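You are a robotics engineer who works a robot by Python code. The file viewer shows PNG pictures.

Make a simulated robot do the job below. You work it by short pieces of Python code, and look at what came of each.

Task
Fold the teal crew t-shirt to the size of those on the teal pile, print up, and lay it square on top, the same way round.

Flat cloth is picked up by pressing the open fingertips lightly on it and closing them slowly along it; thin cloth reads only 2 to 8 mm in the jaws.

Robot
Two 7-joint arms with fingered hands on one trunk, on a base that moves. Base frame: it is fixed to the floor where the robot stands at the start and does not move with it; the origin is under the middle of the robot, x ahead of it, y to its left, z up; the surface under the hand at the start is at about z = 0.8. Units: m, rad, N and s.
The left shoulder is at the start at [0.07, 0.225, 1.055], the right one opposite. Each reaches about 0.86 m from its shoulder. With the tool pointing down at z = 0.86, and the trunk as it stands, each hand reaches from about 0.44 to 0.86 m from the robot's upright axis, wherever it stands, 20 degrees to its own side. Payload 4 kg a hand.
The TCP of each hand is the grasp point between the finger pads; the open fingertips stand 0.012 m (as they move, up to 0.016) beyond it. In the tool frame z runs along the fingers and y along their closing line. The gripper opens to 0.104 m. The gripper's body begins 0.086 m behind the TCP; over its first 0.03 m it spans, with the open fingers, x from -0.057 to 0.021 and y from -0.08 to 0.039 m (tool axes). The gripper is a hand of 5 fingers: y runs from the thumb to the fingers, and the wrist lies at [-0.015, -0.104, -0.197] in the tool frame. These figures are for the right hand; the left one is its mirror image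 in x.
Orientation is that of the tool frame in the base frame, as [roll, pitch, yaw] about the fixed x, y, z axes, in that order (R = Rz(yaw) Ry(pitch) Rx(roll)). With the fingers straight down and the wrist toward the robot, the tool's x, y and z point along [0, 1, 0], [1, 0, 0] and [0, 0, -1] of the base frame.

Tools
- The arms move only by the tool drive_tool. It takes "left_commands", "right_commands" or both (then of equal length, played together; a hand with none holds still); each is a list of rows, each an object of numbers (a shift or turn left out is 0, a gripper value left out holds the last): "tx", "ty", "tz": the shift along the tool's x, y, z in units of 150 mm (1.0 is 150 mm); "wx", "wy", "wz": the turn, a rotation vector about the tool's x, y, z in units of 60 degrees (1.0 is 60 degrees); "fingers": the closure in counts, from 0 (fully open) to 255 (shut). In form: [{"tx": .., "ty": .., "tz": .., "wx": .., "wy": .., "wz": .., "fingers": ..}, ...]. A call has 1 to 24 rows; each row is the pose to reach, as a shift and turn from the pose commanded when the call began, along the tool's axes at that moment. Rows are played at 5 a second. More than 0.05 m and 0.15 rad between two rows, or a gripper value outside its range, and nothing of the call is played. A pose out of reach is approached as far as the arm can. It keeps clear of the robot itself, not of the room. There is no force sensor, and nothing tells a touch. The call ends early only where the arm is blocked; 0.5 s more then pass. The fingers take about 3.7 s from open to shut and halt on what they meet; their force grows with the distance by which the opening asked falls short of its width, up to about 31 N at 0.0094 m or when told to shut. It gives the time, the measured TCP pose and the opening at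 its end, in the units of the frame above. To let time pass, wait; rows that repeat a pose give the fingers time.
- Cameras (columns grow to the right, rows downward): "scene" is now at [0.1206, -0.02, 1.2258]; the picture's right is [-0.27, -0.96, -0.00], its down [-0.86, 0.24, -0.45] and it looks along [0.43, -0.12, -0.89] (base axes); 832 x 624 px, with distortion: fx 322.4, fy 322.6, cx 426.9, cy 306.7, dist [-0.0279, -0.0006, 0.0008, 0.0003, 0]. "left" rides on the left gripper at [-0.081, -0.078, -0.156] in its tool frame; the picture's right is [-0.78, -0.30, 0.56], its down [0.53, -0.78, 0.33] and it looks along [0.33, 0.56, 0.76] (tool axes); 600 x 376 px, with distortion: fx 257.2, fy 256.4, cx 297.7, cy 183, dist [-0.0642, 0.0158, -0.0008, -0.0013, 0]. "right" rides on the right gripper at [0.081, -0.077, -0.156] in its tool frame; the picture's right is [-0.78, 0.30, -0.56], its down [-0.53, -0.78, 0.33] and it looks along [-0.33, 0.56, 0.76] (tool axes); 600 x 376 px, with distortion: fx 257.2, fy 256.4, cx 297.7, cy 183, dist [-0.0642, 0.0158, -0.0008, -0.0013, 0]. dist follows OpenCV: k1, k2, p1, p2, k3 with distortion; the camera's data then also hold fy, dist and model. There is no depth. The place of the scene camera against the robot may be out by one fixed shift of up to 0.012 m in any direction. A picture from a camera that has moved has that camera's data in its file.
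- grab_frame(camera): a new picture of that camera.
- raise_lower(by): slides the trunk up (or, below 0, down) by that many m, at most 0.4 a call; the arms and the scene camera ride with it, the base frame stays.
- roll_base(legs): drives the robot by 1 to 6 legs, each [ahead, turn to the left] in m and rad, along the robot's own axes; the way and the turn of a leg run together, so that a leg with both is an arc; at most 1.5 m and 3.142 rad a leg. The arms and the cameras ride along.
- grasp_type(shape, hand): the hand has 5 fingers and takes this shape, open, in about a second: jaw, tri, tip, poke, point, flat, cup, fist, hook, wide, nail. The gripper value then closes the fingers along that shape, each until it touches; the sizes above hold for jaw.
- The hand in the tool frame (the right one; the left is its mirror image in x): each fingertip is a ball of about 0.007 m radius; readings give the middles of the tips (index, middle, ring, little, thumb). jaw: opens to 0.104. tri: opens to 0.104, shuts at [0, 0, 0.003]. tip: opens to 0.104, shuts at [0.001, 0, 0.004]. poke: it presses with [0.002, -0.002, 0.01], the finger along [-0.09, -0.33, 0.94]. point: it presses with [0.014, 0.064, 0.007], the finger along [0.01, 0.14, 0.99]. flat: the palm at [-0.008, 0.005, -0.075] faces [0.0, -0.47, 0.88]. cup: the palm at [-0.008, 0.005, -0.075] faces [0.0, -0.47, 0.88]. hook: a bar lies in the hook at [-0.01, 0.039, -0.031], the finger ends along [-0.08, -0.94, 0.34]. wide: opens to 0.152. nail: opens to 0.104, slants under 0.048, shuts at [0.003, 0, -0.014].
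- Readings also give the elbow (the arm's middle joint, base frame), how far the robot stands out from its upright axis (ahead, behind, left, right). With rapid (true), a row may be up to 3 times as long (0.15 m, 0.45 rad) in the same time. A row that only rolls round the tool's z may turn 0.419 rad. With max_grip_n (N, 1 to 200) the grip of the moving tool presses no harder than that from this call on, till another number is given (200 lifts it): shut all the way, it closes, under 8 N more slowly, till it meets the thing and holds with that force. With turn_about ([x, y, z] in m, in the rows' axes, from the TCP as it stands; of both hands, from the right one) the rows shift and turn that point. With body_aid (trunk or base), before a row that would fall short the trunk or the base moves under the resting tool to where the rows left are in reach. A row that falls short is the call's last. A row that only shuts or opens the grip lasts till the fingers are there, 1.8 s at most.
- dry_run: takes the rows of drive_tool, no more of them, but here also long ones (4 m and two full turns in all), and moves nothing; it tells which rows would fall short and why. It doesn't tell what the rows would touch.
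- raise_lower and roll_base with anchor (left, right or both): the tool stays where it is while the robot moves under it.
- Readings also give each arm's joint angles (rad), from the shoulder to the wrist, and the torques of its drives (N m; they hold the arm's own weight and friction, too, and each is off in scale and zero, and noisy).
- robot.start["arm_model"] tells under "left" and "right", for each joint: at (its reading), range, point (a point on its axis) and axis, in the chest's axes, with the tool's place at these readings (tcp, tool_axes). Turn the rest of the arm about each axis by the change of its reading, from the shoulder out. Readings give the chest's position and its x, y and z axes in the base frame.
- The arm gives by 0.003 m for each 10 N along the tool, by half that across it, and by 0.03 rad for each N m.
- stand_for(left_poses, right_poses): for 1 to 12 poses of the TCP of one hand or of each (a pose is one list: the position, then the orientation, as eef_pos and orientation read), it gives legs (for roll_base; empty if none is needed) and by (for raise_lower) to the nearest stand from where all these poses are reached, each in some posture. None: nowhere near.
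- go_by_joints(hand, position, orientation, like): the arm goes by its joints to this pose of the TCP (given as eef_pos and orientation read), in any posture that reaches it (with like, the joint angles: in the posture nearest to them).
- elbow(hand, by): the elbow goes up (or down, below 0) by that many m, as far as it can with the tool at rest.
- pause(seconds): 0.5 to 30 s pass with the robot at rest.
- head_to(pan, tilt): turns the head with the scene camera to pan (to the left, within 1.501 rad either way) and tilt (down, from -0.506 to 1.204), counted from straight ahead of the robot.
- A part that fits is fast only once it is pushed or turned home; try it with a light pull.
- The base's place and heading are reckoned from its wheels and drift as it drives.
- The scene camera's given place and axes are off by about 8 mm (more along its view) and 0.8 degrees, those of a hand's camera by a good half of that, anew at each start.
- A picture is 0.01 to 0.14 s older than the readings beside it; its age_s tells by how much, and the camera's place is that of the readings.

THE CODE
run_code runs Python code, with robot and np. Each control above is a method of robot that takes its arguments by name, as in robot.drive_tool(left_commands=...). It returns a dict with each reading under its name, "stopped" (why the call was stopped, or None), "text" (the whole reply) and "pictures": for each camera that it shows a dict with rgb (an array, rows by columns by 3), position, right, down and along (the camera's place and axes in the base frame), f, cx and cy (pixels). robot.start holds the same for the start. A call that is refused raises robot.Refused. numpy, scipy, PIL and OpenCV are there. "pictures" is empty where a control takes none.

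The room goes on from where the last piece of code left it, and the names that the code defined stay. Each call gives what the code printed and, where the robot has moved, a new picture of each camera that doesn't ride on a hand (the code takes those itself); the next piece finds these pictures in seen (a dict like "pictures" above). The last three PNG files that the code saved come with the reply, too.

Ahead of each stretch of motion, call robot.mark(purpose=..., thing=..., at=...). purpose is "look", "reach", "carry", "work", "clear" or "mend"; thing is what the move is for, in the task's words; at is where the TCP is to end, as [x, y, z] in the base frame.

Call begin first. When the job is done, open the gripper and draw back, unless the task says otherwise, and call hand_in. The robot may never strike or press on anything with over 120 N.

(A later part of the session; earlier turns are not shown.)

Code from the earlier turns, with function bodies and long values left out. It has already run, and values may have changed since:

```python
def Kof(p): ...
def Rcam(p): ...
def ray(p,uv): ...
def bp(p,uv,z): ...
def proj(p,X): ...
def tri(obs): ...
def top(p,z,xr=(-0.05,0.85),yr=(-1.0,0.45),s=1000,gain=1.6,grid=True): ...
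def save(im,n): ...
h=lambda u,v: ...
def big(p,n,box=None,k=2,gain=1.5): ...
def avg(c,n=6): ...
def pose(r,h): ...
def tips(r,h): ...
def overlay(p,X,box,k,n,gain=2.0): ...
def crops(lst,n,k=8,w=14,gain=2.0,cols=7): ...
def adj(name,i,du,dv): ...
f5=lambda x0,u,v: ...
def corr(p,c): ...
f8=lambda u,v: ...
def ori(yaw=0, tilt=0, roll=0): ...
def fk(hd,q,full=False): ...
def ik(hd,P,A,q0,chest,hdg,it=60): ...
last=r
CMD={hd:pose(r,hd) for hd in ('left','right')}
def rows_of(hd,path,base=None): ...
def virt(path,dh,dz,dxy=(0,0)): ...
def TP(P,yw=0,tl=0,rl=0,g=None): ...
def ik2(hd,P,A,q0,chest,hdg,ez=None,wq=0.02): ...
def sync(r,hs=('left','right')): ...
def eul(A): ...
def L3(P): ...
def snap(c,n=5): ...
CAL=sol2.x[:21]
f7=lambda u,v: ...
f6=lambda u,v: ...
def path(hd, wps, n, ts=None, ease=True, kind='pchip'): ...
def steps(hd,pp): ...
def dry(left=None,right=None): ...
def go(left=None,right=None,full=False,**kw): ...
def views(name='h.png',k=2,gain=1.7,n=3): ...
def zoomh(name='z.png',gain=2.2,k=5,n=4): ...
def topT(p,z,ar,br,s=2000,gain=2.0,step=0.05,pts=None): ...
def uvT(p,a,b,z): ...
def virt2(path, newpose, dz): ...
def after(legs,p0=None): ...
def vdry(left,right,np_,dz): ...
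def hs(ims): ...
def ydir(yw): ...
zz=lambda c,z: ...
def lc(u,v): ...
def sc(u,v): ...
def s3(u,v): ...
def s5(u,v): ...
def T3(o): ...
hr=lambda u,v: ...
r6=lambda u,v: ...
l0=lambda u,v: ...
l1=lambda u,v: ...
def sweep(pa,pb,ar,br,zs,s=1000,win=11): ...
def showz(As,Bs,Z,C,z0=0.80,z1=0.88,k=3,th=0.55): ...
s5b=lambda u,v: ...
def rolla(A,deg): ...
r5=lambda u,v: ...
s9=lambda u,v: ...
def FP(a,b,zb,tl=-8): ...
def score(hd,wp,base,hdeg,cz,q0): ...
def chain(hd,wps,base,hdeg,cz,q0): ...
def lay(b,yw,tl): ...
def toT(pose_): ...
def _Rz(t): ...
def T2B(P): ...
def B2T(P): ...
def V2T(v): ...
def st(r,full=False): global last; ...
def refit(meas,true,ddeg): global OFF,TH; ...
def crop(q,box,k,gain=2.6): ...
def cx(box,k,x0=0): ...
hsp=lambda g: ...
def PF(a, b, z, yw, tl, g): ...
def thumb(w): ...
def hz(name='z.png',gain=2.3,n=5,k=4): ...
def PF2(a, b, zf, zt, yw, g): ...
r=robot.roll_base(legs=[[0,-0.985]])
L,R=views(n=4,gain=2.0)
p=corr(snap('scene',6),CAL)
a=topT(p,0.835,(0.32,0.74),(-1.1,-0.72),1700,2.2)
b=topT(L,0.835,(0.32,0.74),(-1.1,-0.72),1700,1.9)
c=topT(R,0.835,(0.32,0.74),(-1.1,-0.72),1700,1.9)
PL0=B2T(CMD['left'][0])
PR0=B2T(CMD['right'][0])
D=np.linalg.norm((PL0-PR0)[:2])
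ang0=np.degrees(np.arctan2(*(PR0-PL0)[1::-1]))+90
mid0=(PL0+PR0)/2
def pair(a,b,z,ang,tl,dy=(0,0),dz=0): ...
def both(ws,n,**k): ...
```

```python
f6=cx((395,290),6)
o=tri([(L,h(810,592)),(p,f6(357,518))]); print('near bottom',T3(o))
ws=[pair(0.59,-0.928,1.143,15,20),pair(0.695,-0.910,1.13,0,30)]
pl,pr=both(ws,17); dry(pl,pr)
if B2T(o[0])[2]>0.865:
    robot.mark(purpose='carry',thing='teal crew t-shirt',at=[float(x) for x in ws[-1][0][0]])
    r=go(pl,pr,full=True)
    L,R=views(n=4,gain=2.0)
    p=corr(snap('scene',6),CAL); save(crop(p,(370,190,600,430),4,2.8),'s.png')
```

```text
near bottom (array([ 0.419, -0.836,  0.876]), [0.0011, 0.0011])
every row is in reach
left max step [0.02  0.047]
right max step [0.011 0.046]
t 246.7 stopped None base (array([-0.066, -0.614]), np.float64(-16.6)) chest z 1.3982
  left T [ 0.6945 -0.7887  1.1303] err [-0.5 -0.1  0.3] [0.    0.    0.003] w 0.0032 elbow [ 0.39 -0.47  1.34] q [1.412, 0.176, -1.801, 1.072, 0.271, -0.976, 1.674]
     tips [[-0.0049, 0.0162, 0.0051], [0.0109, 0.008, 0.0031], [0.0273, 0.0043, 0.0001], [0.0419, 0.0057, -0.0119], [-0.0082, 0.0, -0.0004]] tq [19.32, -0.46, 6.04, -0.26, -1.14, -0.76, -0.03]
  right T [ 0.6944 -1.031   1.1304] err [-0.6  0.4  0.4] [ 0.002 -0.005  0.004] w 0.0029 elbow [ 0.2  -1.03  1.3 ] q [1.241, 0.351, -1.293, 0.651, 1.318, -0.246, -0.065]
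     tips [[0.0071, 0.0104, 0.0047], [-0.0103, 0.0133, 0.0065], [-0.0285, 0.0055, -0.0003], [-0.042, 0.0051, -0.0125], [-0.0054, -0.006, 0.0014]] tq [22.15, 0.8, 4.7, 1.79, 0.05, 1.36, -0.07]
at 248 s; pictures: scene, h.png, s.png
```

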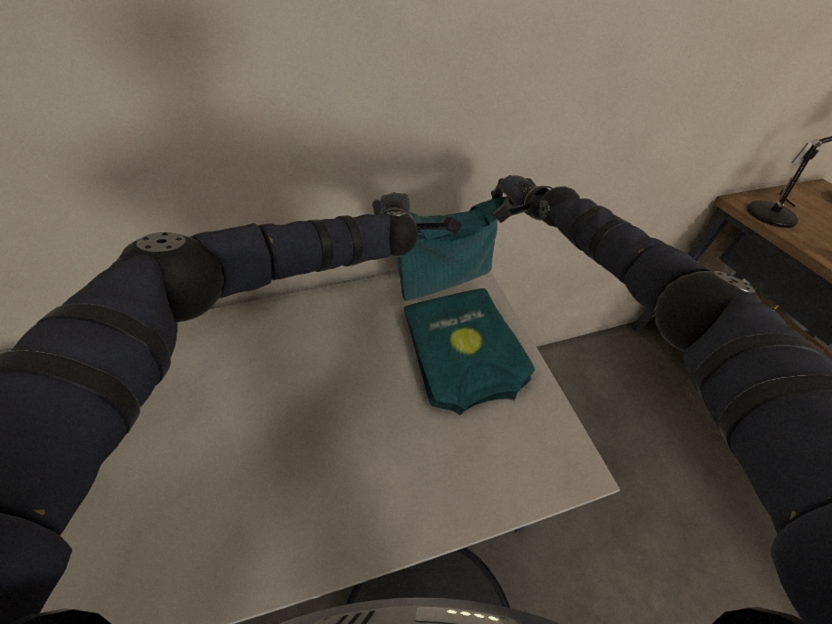

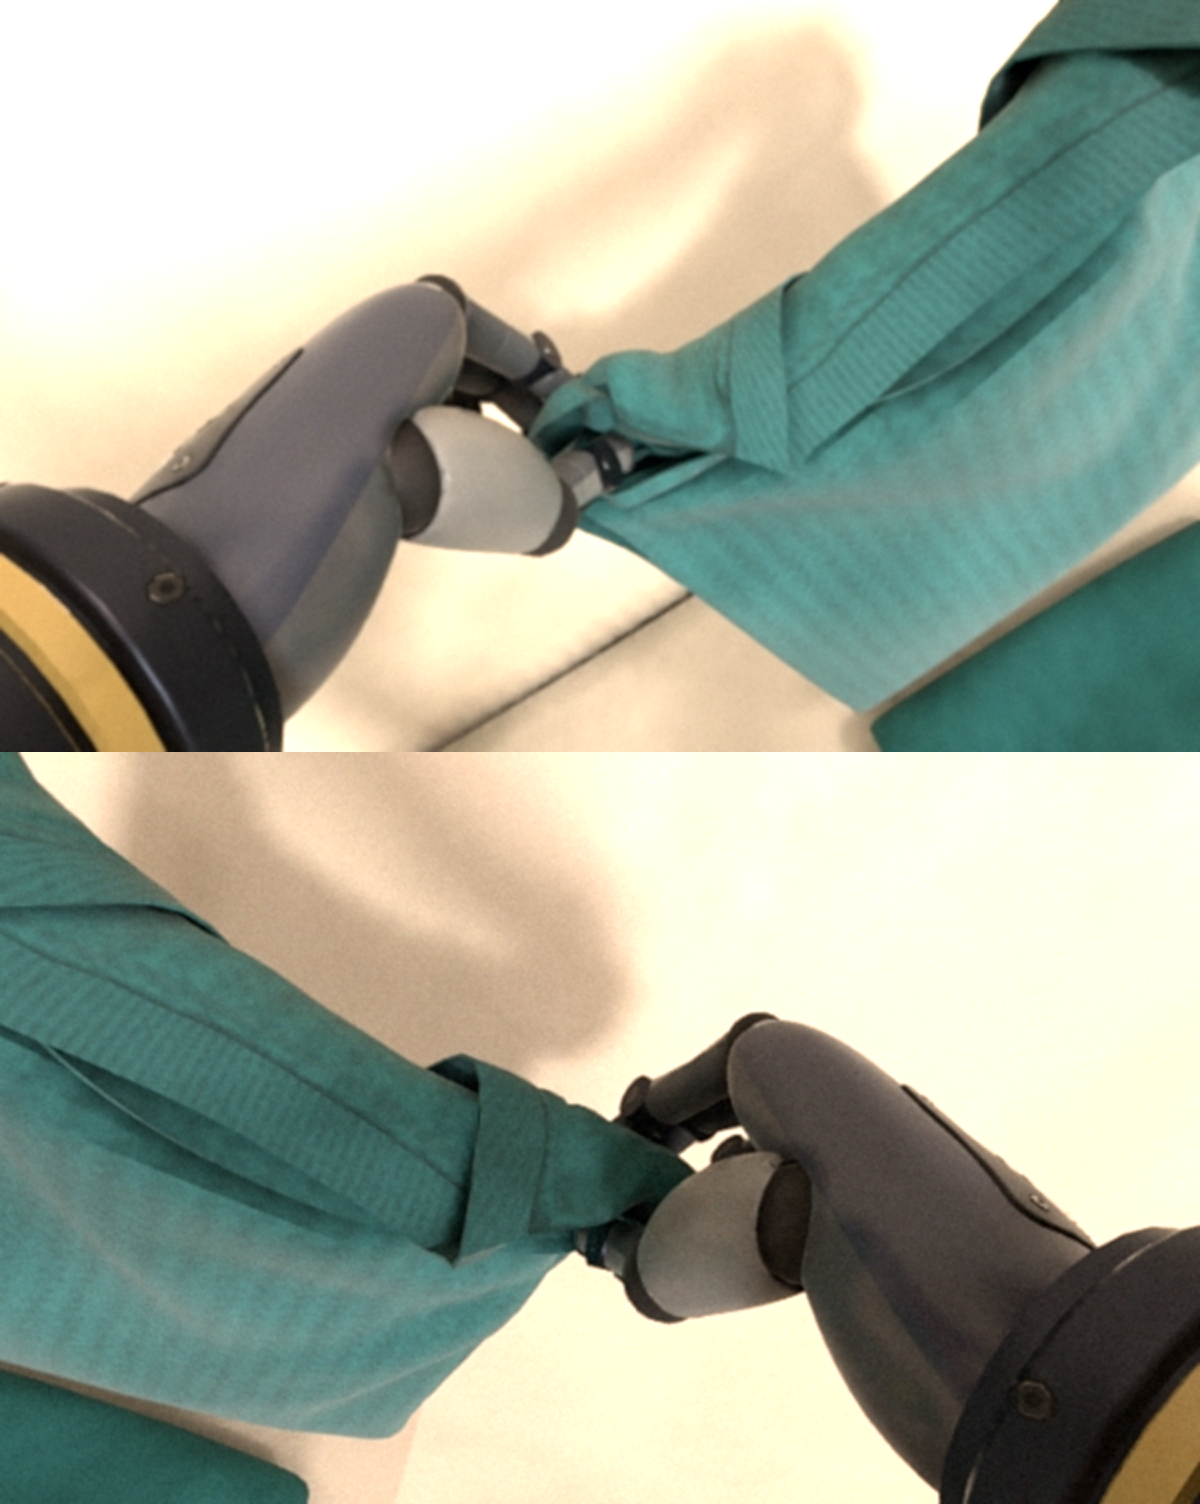

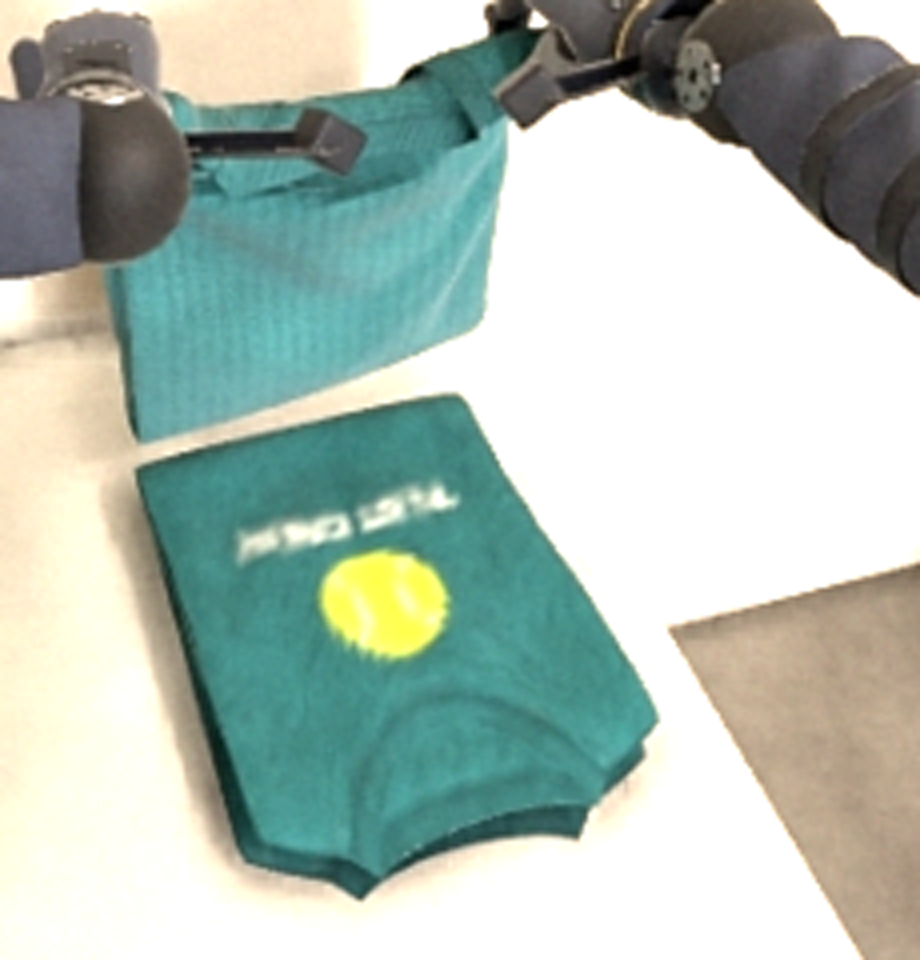

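```python
f4=cx((370,190),4)
print('left bottom',T3(tri([(L,h(862,710)),(p,f4(143,440))])))
print('right bottom',T3(tri([(R,hr(398,1436)),(p,f4(480,328))])))
print('pile far left',T3(tri([(L,h(872,722)),(p,f4(137,468))])))
print('pile far right',T3(tri([(R,hr(303,1480)),(p,f4(462,395))])))
print('bottom edge pts (L) at z', [(z,B2T(bp(L,h(1100,552),z))[0].round(3)) for z in (0.86,0.88,0.9)])
print('bottom edge pts (R) at z', [(z,B2T(bp(R,hr(150,1405),z))[0].round(3)) for z in (0.86,0.88,0.9)])
print('bottom edge pts (S) at z', [(z,B2T(bp(p,f4(310,387),z))[0].round(3)) for z in (0.86,0.88,0.9)])
pS3=p
save(topT(p,0.835,(0.32,0.76),(-1.1,-0.72),2000,2.2),'t.png')
```

```text
left bottom (array([ 0.706, -0.785,  0.865]), [0.0007, 0.0007])
right bottom (array([ 0.739, -1.074,  0.869]), [0.0026, 0.0026])
pile far left (array([ 0.716, -0.78 ,  0.824]), [0.0009, 0.0009])
pile far right (array([ 0.706, -1.04 ,  0.836]), [0.0053, 0.0053])
bottom edge pts (L) at z [(0.86, array([ 0.715, -0.951,  0.86 ])), (0.88, array([ 0.705, -0.945,  0.88 ])), (0.9, array([ 0.696, -0.94 ,  0.9  ]))]
bottom edge pts (R) at z [(0.86, array([ 0.71 , -0.937,  0.86 ])), (0.88, array([ 0.701, -0.938,  0.88 ])), (0.9, array([ 0.693, -0.939,  0.9  ]))]
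bottom edge pts (S) at z [(0.86, array([ 0.725, -0.923,  0.86 ])), (0.88, array([ 0.707, -0.916,  0.88 ])), (0.9, array([ 0.689, -0.909,  0.9  ]))]
at 248 s; pictures: t.png
```

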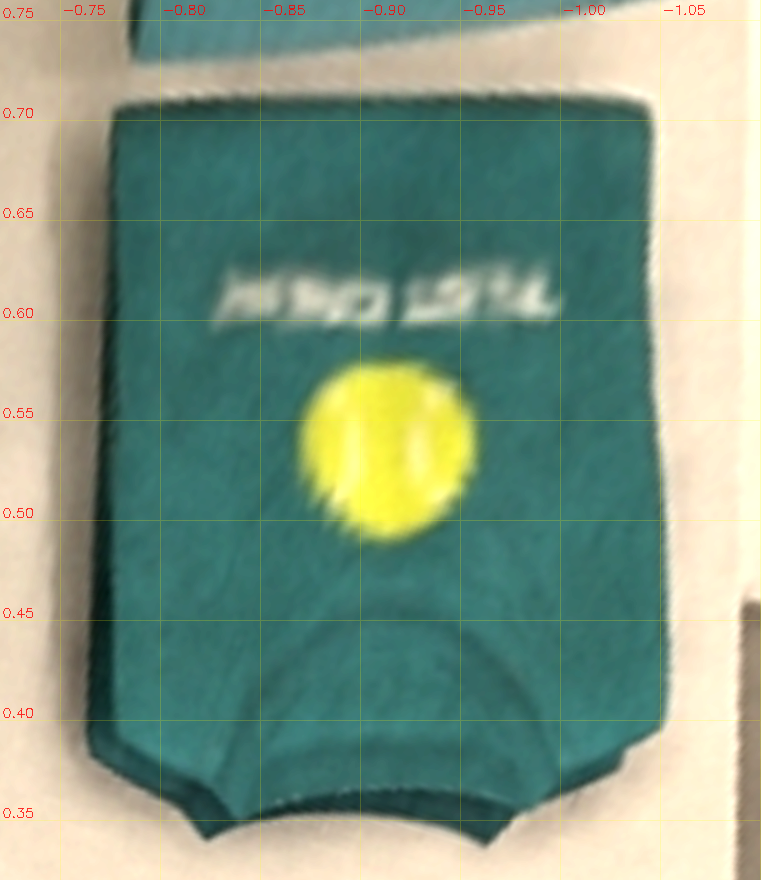

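```python
ws=[pair(0.681,-0.908,1.097,0,30,dz=0.016),pair(0.640,-0.909,1.076,0.8,28,dz=0.015),pair(0.585,-0.910,1.026,1.8,25,dz=0.012)]
pl,pr=both(ws,11,ts=[0.35,0.65,1.0]); dry(pl,pr)
robot.mark(purpose='carry',thing='teal crew t-shirt',at=[float(x) for x in T2B((0.44,-0.79,0.865))])
r=go(pl,pr,full=True)
L,R=views(n=3,gain=2.0)
p=corr(snap('scene',5),CAL); save(crop(p,(370,210,600,450),4,2.8),'s.png')
```

```text
every row is in reach
left max step [0.021 0.017]
right max step [0.019 0.017]
t 250.5 stopped None base (array([-0.066, -0.614]), np.float64(-16.6)) chest z 1.3987
  left T [ 0.581  -0.7894  1.0323] err [-0.1 -0.8  0.3] [-0.    -0.002  0.001] w 0.0026 elbow [ 0.37 -0.47  1.3 ] q [1.271, 0.178, -1.881, 1.325, 0.178, -1.234, 1.873]
     tips [[-0.0049, 0.0162, 0.0051], [0.0111, 0.0069, 0.0031], [0.0271, 0.0039, 0.0], [0.0418, 0.0045, -0.0114], [-0.0093, -0.0006, -0.0005]] tq [17.18, -2.03, 7.15, 0.95, -0.99, -0.76, -0.18]
  right T [ 0.589  -1.0318  1.0204] err [ 0.2 -0.5  0.4] [ 0.005 -0.003  0.004] w 0.0029 elbow [ 0.11 -1.08  1.23] q [0.909, 0.586, -1.126, 1.073, 0.789, -0.281, 0.319]
     tips [[0.0071, 0.0104, 0.0047], [-0.0103, 0.0133, 0.0065], [-0.0281, 0.004, 0.0004], [-0.042, 0.0051, -0.0125], [-0.0054, -0.006, 0.0014]] tq [18.78, 3.49, 5.88, 2.89, -0.07, 1.09, -0.08]
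at 251 s; pictures: scene, h.png, s.png
```

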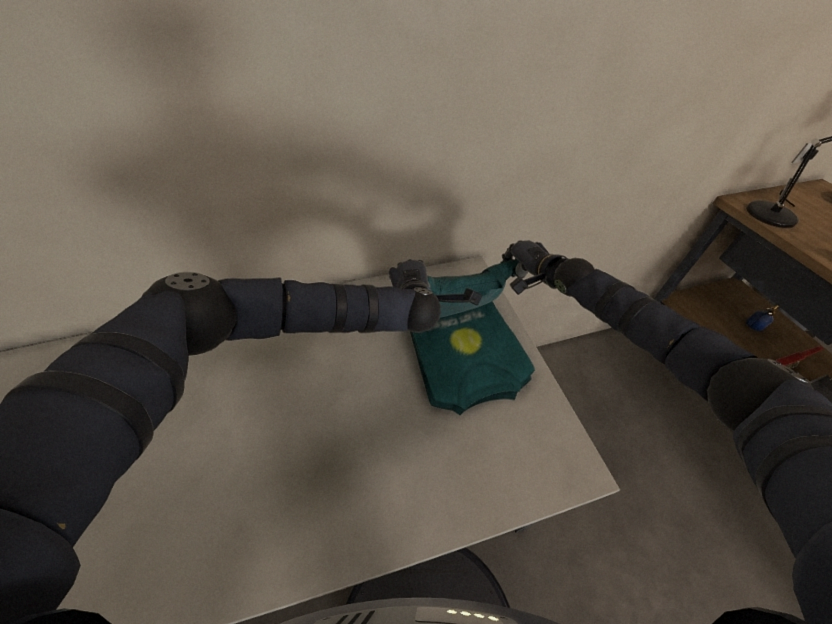

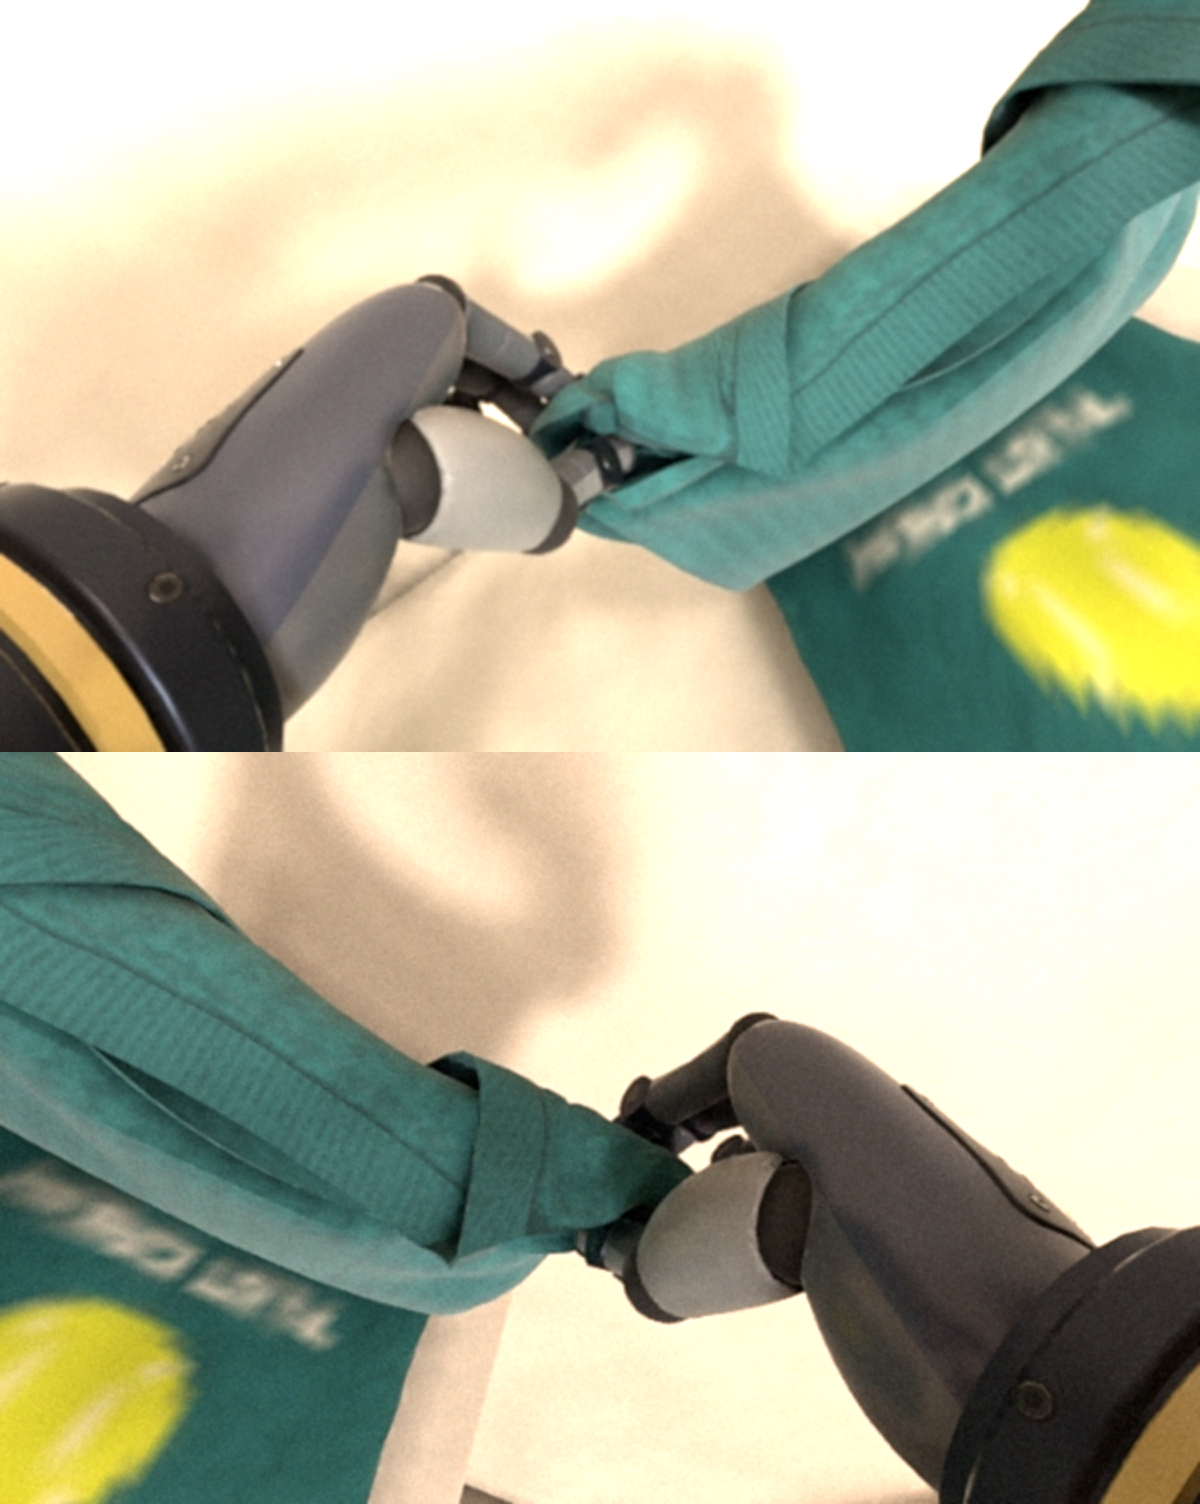

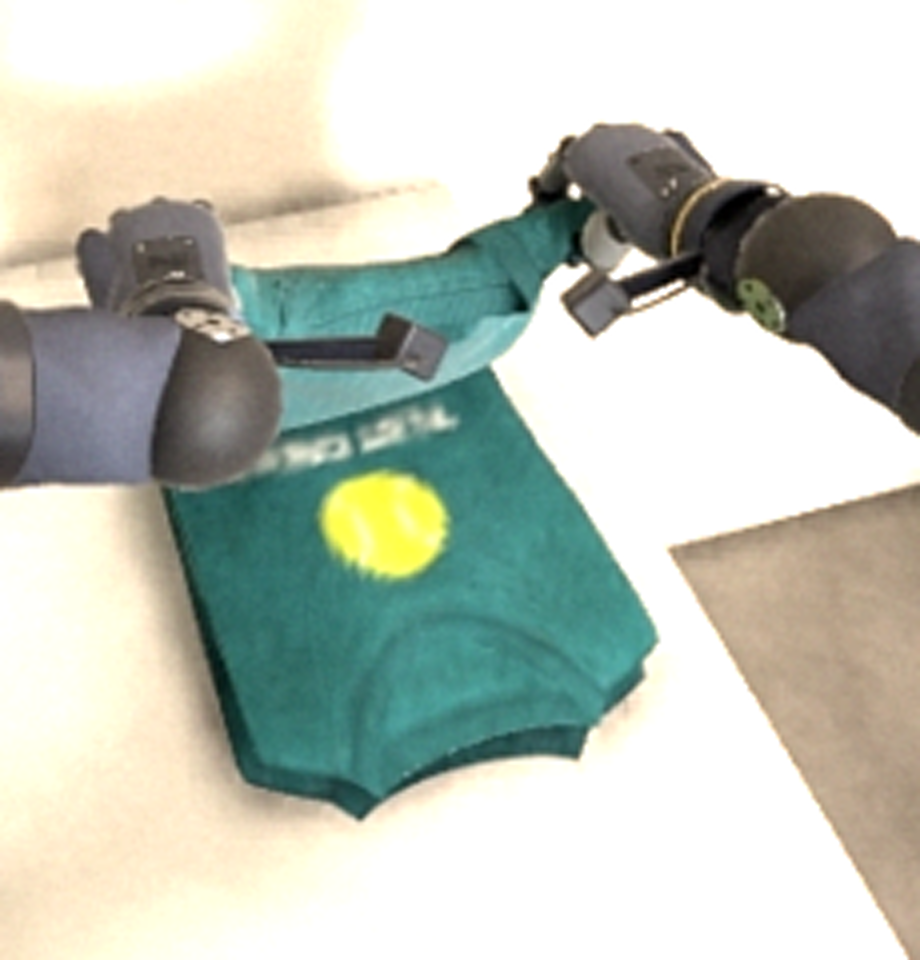

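```python
ws=[pair(0.515,-0.911,0.950,2.8,21,dz=0.006),pair(0.462,-0.912,0.888,3.5,17)]
pl,pr=both(ws,10); dry(pl,pr)
r=go(pl,pr,full=True)
L,R=views(n=3,gain=2.0)
p=corr(snap('scene',5),CAL); save(crop(p,(370,230,600,450),4,2.8),'s.png')
save(hs([topT(p,0.85,(0.32,0.76),(-1.1,-0.72),2000,2.2),topT(pS3,0.835,(0.32,0.76),(-1.1,-0.72),2000,2.2)]),'t.png')
```

```text
every row is in reach
left max step [0.024 0.018]
right max step [0.022 0.018]
t 253.8 stopped None base (array([-0.066, -0.614]), np.float64(-16.6)) chest z 1.3987
  left T [ 0.4539 -0.7911  0.8885] err [-0.7 -0.3  0.5] [ 0.002 -0.004 -0.002] w 0.0026 elbow [ 0.32 -0.5   1.21] q [0.99, 0.052, -1.969, 1.25, 0.086, -1.318, 2.044]
     tips [[-0.0049, 0.0162, 0.0051], [0.0111, 0.0069, 0.0031], [0.0271, 0.0039, 0.0], [0.0418, 0.0045, -0.0114], [-0.0093, -0.0006, -0.0005]] tq [13.9, -4.06, 5.61, 2.96, -0.83, -0.99, -0.13]
  right T [ 0.4695 -1.0339  0.8873] err [ 0.1 -0.7 -0.7] [ 0.002 -0.004  0.003] w 0.0029 elbow [ 0.04 -1.08  1.19] q [0.618, 0.688, -1.093, 1.166, 0.665, -0.197, 0.356]
     tips [[0.0071, 0.0104, 0.0047], [-0.0103, 0.0133, 0.0065], [-0.0281, 0.004, 0.0004], [-0.042, 0.0051, -0.0125], [-0.0049, -0.007, 0.0012]] tq [14.89, 5.53, 5.27, 3.17, -0.02, 0.98, -0.07]
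at 254 s; pictures: scene, h.png, s.png, t.png
```

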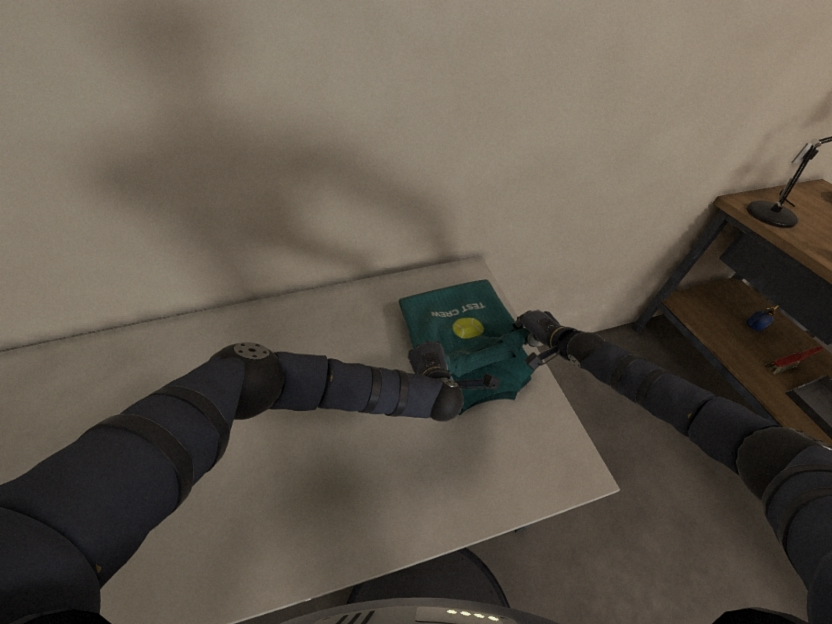

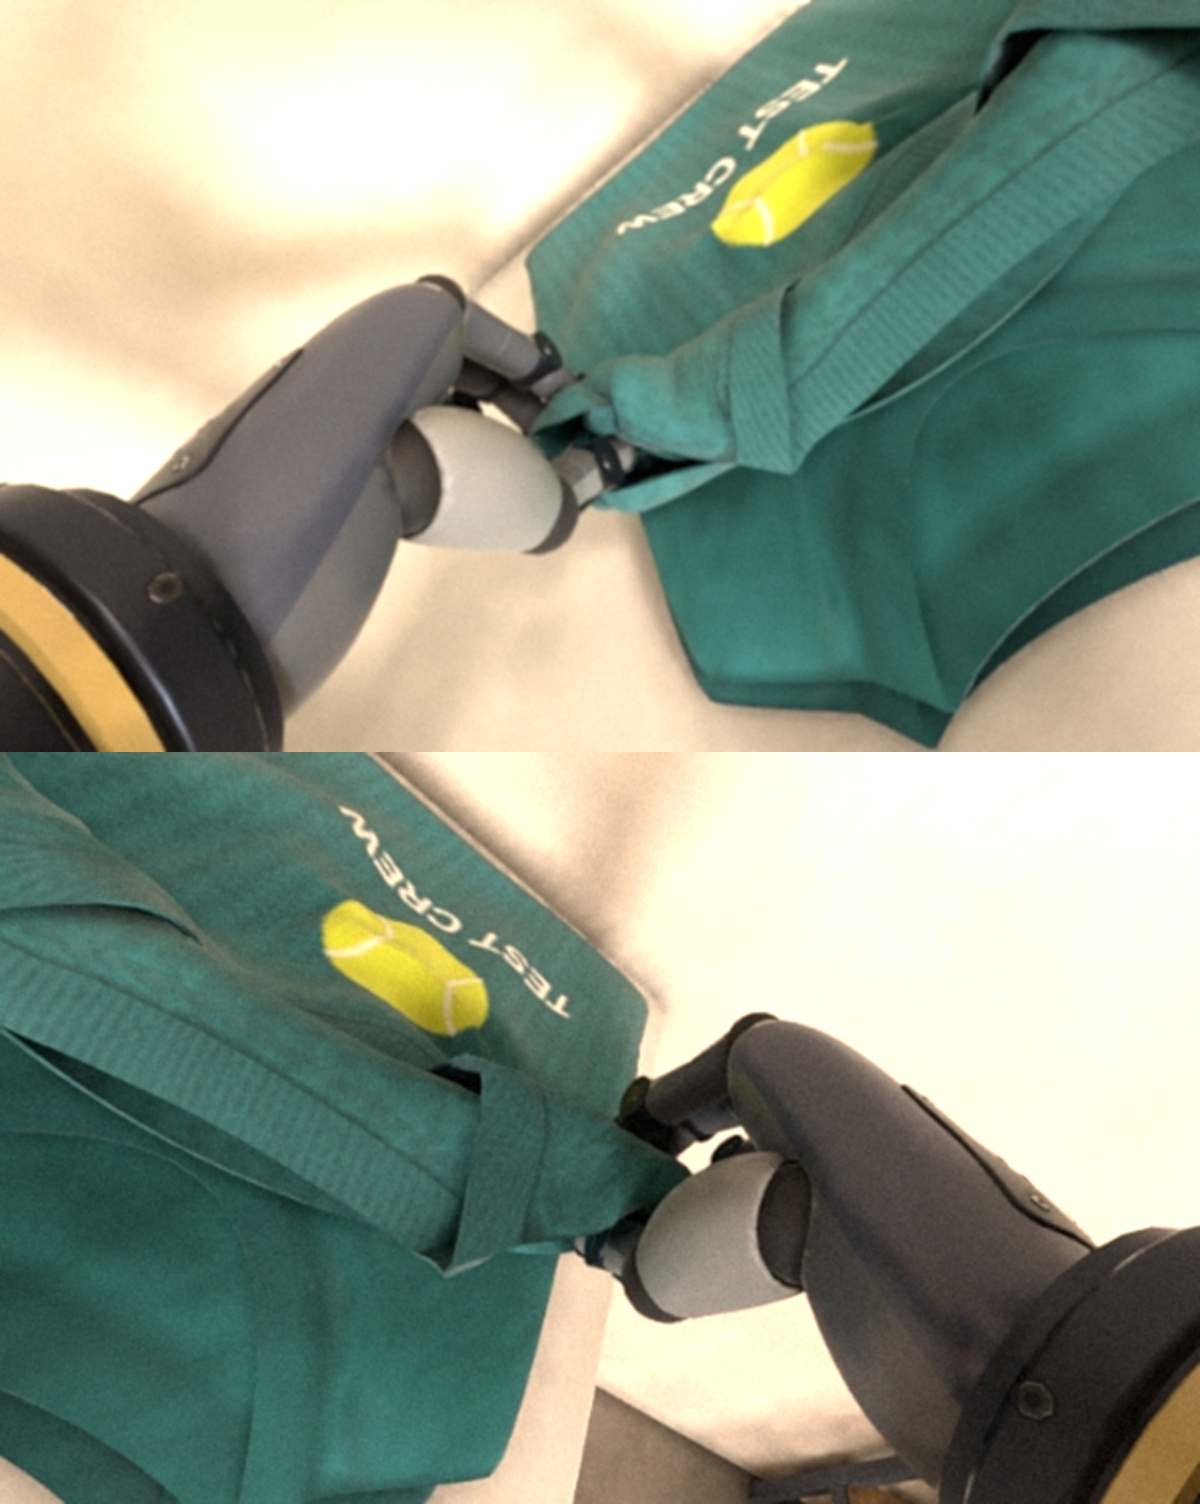

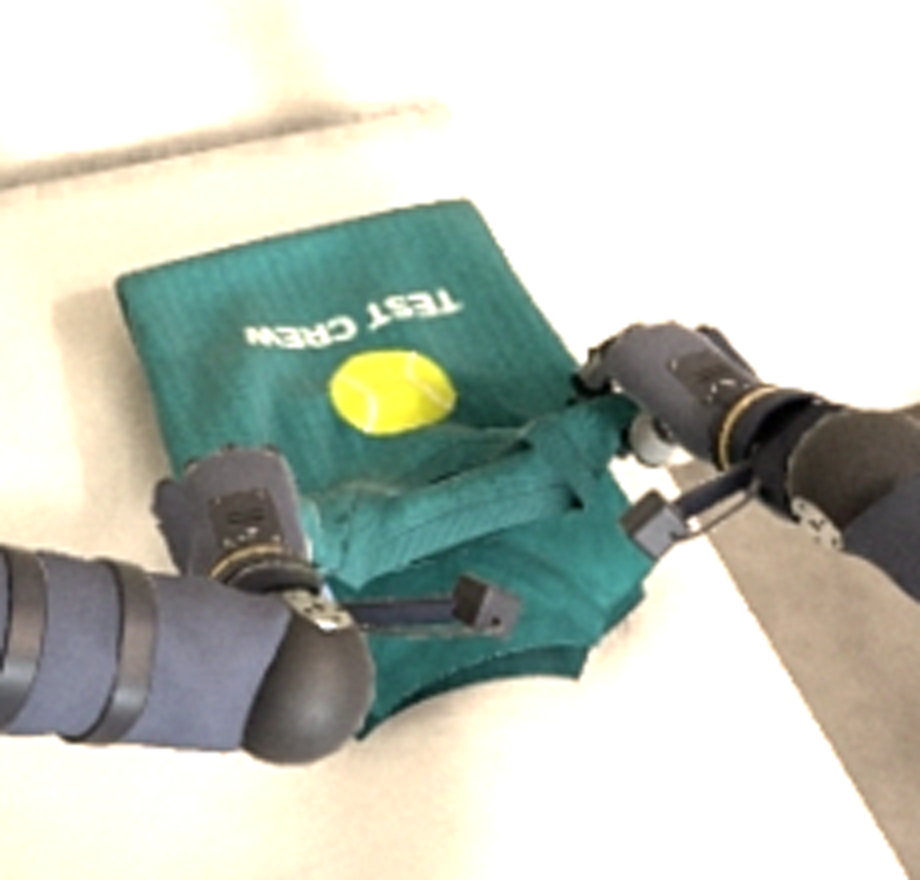

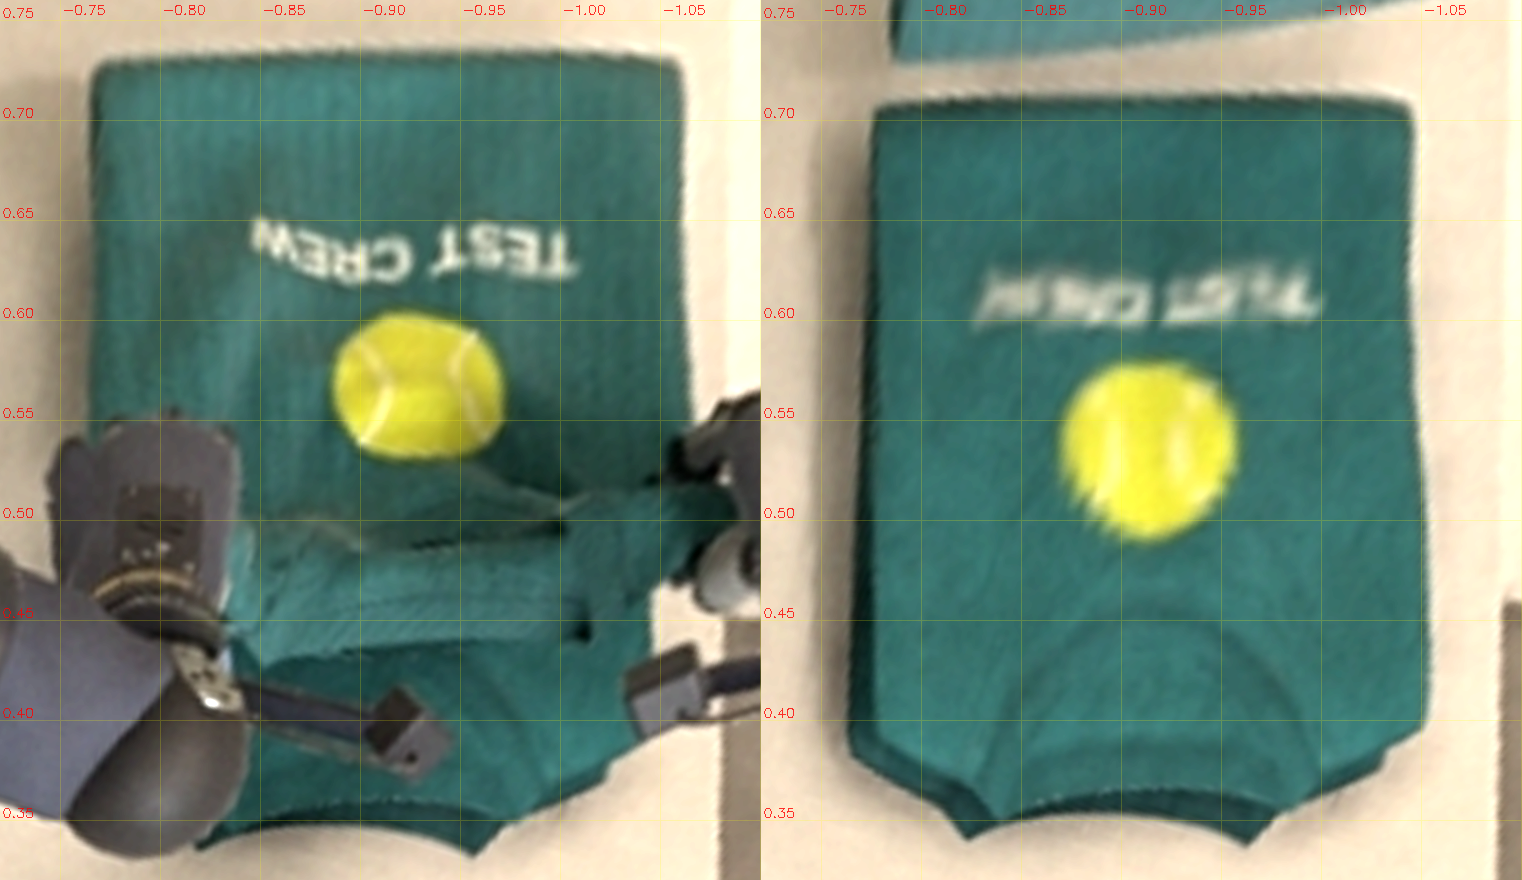

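```python
f4=cx((370,230),4)
print('T end',T3(tri([(L,h(846,60)),(R,hr(569,1017)),(p,f4(461,308))])))
print('W end',T3(tri([(L,h(617,233)),(R,hr(339,808)),(p,f4(248,345))])))
print('stripe R near',T3(tri([(L,h(873,146)),(R,hr(450,1033)),(p,f4(440,413))])))
print('stripe L near',T3(tri([(L,h(768,244)),(R,hr(328,953)),(p,f4(370,432))])))
print('far left',T3(tri([(L,h(527,258)),(p,f4(117,280))])))
print('far right',T3(tri([(R,hr(644,1000)),(p,f4(470,200))])))
print('pile collar L',T3(tri([(L,h(947,712)),(pS3,cx((370,190),4)(377,878))])))
print('pile corner R',T3(tri([(R,hr(492,1477)),(pS3,cx((370,190),4)(658,720))])))
print('pile corner L',T3(tri([(L,h(703,672)),(pS3,cx((370,190),4)(262,840))])))
```

```text
T end (array([ 0.611, -1.   ,  0.867]), [0.0004, 0.0014, 0.001])
W end (array([ 0.619, -0.841,  0.873]), [0.001, 0.0013, 0.0023])
stripe R near (array([ 0.529, -0.954,  0.867]), [0.003, 0.0031, 0.0058])
stripe L near (array([ 0.529, -0.898,  0.863]), [0.0014, 0.0017, 0.0008])
far left (array([ 0.714, -0.768,  0.864]), [0.0015, 0.0015])
far right (array([ 0.712, -1.05 ,  0.866]), [0.0011, 0.0011])
pile collar L (array([ 0.356, -0.841,  0.819]), [0.0004, 0.0004])
pile corner R (array([ 0.397, -1.051,  0.834]), [0.0008, 0.0008])
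pile corner L (array([ 0.394, -0.779,  0.834]), [0.0002, 0.0002])
at 254 s; pictures: none, as the robot has not moved
```

```python
def pg(w,g): return tuple((x[0],x[1],g) for x in w)
ws=[pair(0.449,-0.913,0.872,3.3,17),pair(0.441,-0.913,0.858,3.2,17)]
pl,pr=both(ws,5)
r=go(pl,pr)
robot.mark(purpose='clear',thing='teal crew t-shirt',at=[float(x) for x in T2B((0.41,-0.79,0.858))])
ws=[pg(pair(0.432,-0.913,0.857,3.2,14),205),pg(pair(0.420,-0.913,0.857,3.2,10),150)]
pl,pr=both(ws,9,ts=[0.5,1.0],ease=False)
r=go(pl,pr,full=True)
L,R=views(n=3,gain=2.0)
p=corr(snap('scene',5),CAL); save(crop(p,(370,230,600,450),4,2.8),'s.png')
```

```text
t 255.6 stopped None base (array([-0.065, -0.614]), np.float64(-16.6)) chest z 1.3988
  left T [ 0.435  -0.7918  0.8603] err [0.8 0.  2.3] [-0.001 -0.009  0.003] w 0.0026 elbow [ 0.31 -0.5   1.19] q [0.916, 0.014, -1.983, 1.175, 0.03, -1.306, 2.079]
  right T [ 0.4488 -1.0334  0.8596] err [1.  0.8 1.6] [ 0.002 -0.007  0.   ] w 0.0031 elbow [ 0.02 -1.08  1.17] q [0.534, 0.67, -1.038, 1.134, 0.607, -0.141, 0.358]
t 258.6 stopped None base (array([-0.066, -0.614]), np.float64(-16.6)) chest z 1.3978
  left T [ 0.4135 -0.7916  0.8576] err [0.3 0.2 0.6] [-0.003 -0.002  0.003] w 0.0439 elbow [ 0.31 -0.5   1.2 ] q [0.935, 0.04, -1.951, 1.244, 0.15, -1.285, 2.021]
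     tips [[-0.0059, 0.0293, 0.0038], [0.0107, 0.0296, 0.0034], [0.0273, 0.029, -0.0001], [0.0424, 0.0309, -0.0114], [-0.0008, -0.0292, 0.0026]] tq [12.2, -5.08, 4.81, 3.48, -0.71, -0.69, -0.13]
  right T [ 0.4277 -1.0341  0.8569] err [ 0.9  0.2 -0.1] [ 0.004 -0.007  0.002] w 0.0299 elbow [ 0.02 -1.09  1.18] q [0.574, 0.723, -1.11, 1.211, 0.682, -0.278, 0.36]
     tips [[0.0067, 0.0219, 0.0034], [-0.0107, 0.0233, 0.0033], [-0.0261, 0.018, 0.0], [-0.0429, 0.0201, -0.0124], [0.0011, -0.0198, 0.0024]] tq [11.7, 6.86, 4.6, 2.95, -0.16, 0.4, -0.05]
at 259 s; pictures: scene, h.png, s.png
```

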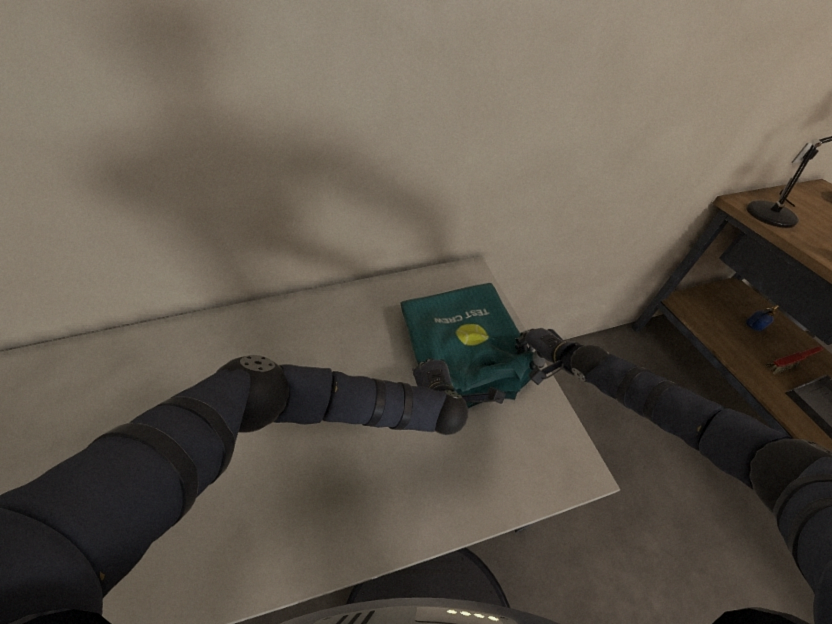

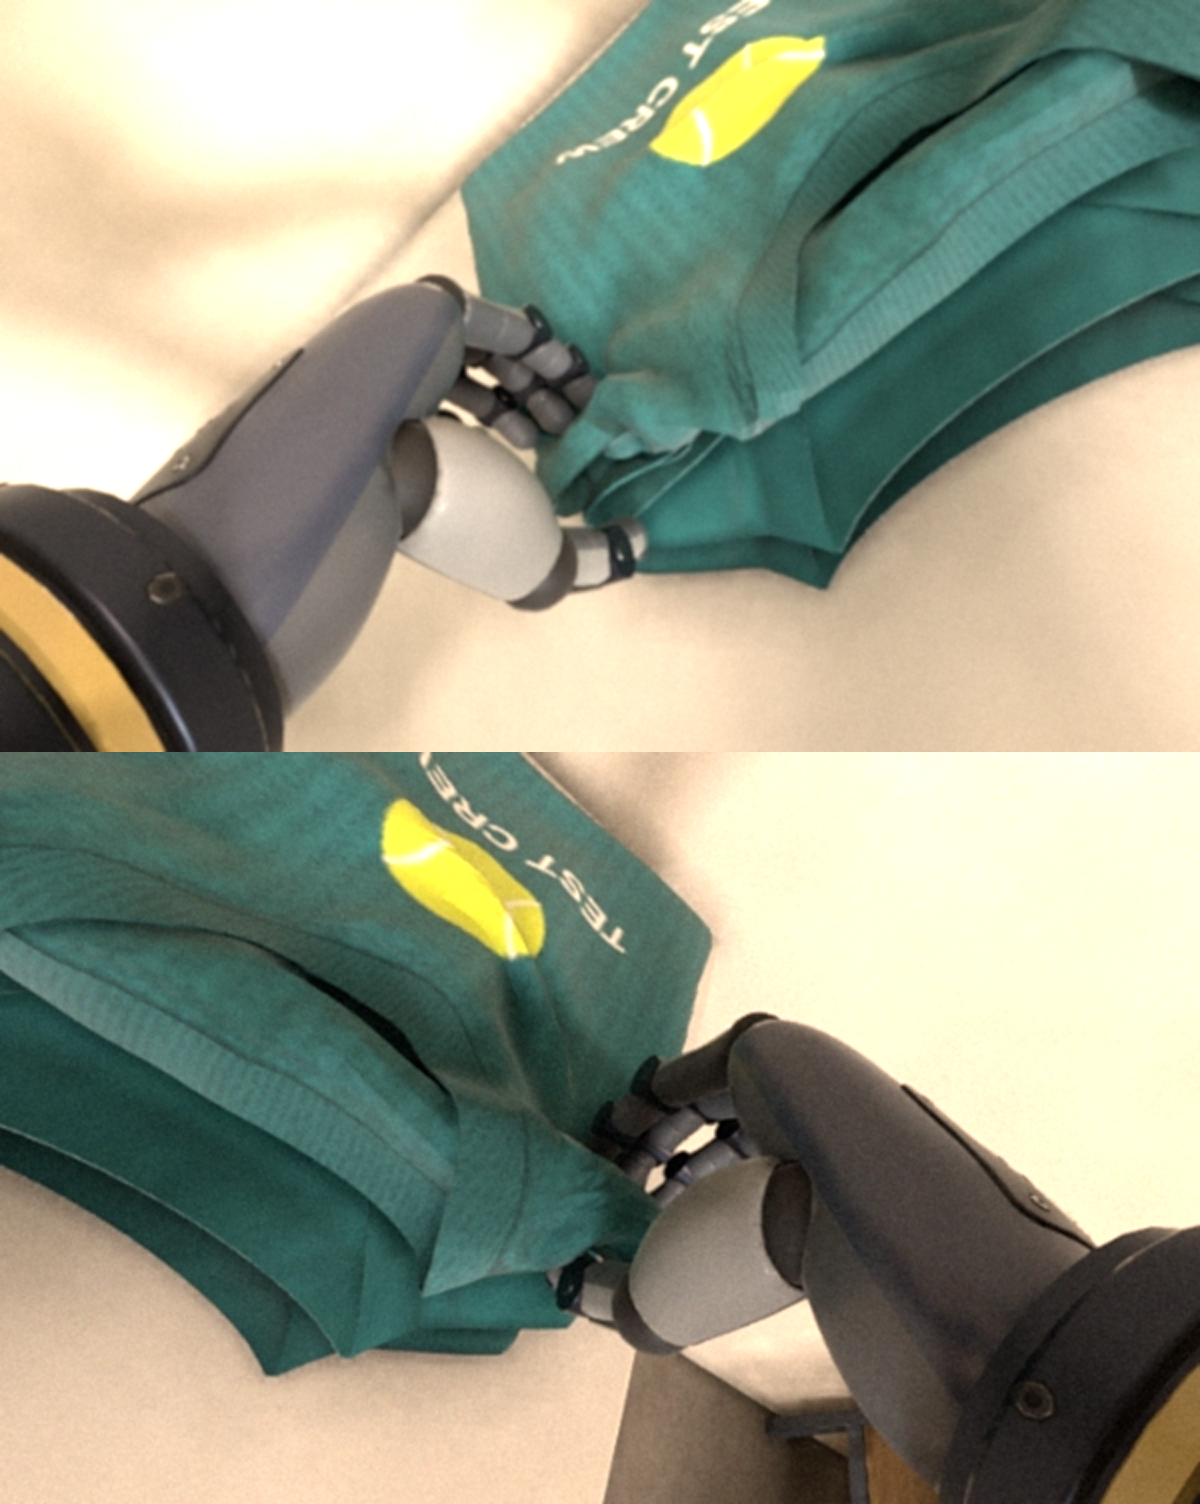

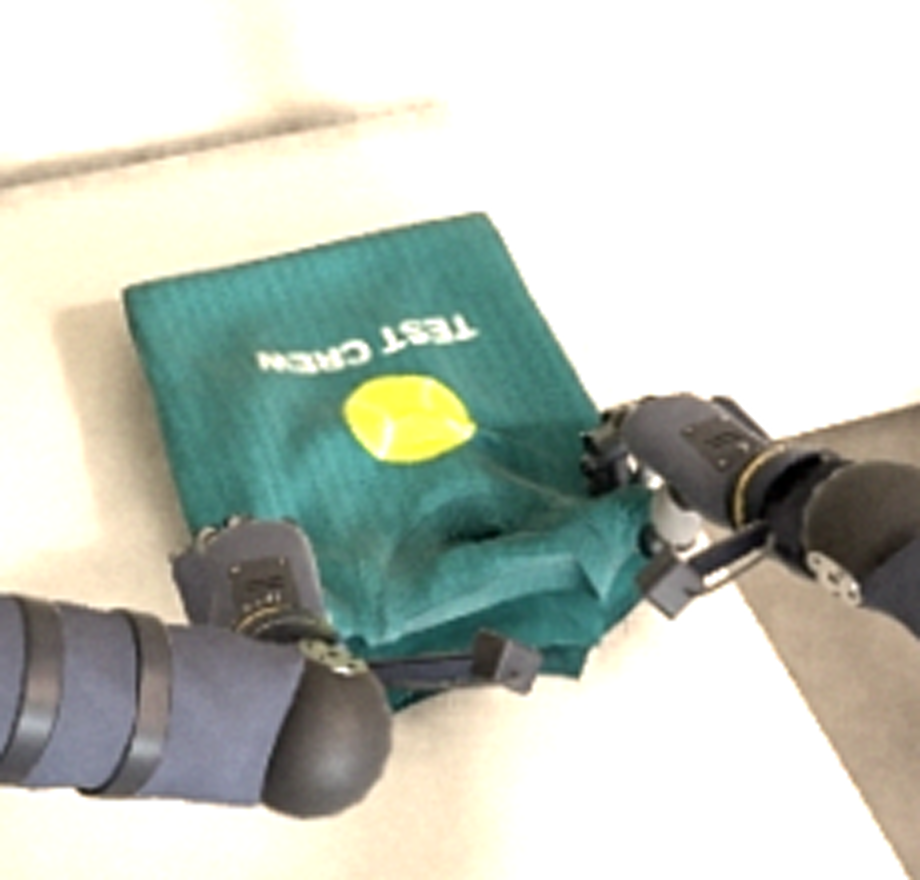

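```python
ws=[pg(pair(0.411,-0.913,0.864,3.2,5),120),pg(pair(0.395,-0.913,0.871,3.2,0),105),pg(pair(0.355,-0.913,0.870,3.2,0),100)]
pl,pr=both(ws,13,ts=[0.3,0.55,1.0],ease=False); dry(pl,pr)
robot.mark(purpose='clear',thing='teal crew t-shirt',at=[float(x) for x in T2B((0.35,-0.79,0.87))])
r=go(pl,pr,full=True)
print(B2T(tips(r,'left'))); print(B2T(tips(r,'right')))
L,R=views(n=3,gain=2.0)
p=corr(snap('scene',5),CAL); save(crop(p,(370,230,600,450),4,2.8),'s.png')
```

```text
every row is in reach
left max step [0.008 0.034]
right max step [0.008 0.034]
t 261.8 stopped None base (array([-0.066, -0.614]), np.float64(-16.6)) chest z 1.3978
  left T [ 0.3479 -0.7915  0.8699] err [-0.3  0.2 -0.1] [0.002 0.001 0.002] w 0.0624 elbow [ 0.32 -0.49  1.2 ] q [0.939, 0.061, -1.906, 1.419, 0.307, -1.375, 1.969]
     tips [[-0.0064, 0.0392, 0.004], [0.011, 0.0376, 0.0039], [0.0278, 0.0382, 0.0004], [0.0411, 0.0413, -0.0116], [0.0005, -0.0386, 0.0032]] tq [11.64, -5.05, 5.76, 3.17, -0.76, -0.78, -0.11]
  right T [ 0.3619 -1.0346  0.8695] err [ 0.1 -0.3 -0.5] [-0.     0.002 -0.001] w 0.0631 elbow [-0.01 -1.12  1.21] q [0.579, 0.88, -1.176, 1.456, 0.7, -0.499, 0.454]
     tips [[0.0059, 0.039, 0.004], [-0.0117, 0.0381, 0.0037], [-0.0281, 0.0389, 0.0], [-0.0428, 0.0401, -0.0124], [0.0004, -0.0388, 0.0033]] tq [12.2, 7.13, 5.07, 2.55, -0.09, 0.65, -0.1]
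[[ 0.3862 -0.8021  0.8658]
 [ 0.3864 -0.7847  0.866 ]
 [ 0.3889 -0.768   0.8695]
 [ 0.3934 -0.7552  0.8815]
 [ 0.3096 -0.7869  0.8668]]
[[ 0.4004 -1.0262  0.8654]
 [ 0.4006 -1.0438  0.8657]
 [ 0.4025 -1.0601  0.8694]
 [ 0.4046 -1.0747  0.8818]
 [ 0.3231 -1.0367  0.8663]]
at 262 s; pictures: scene, h.png, s.png
```

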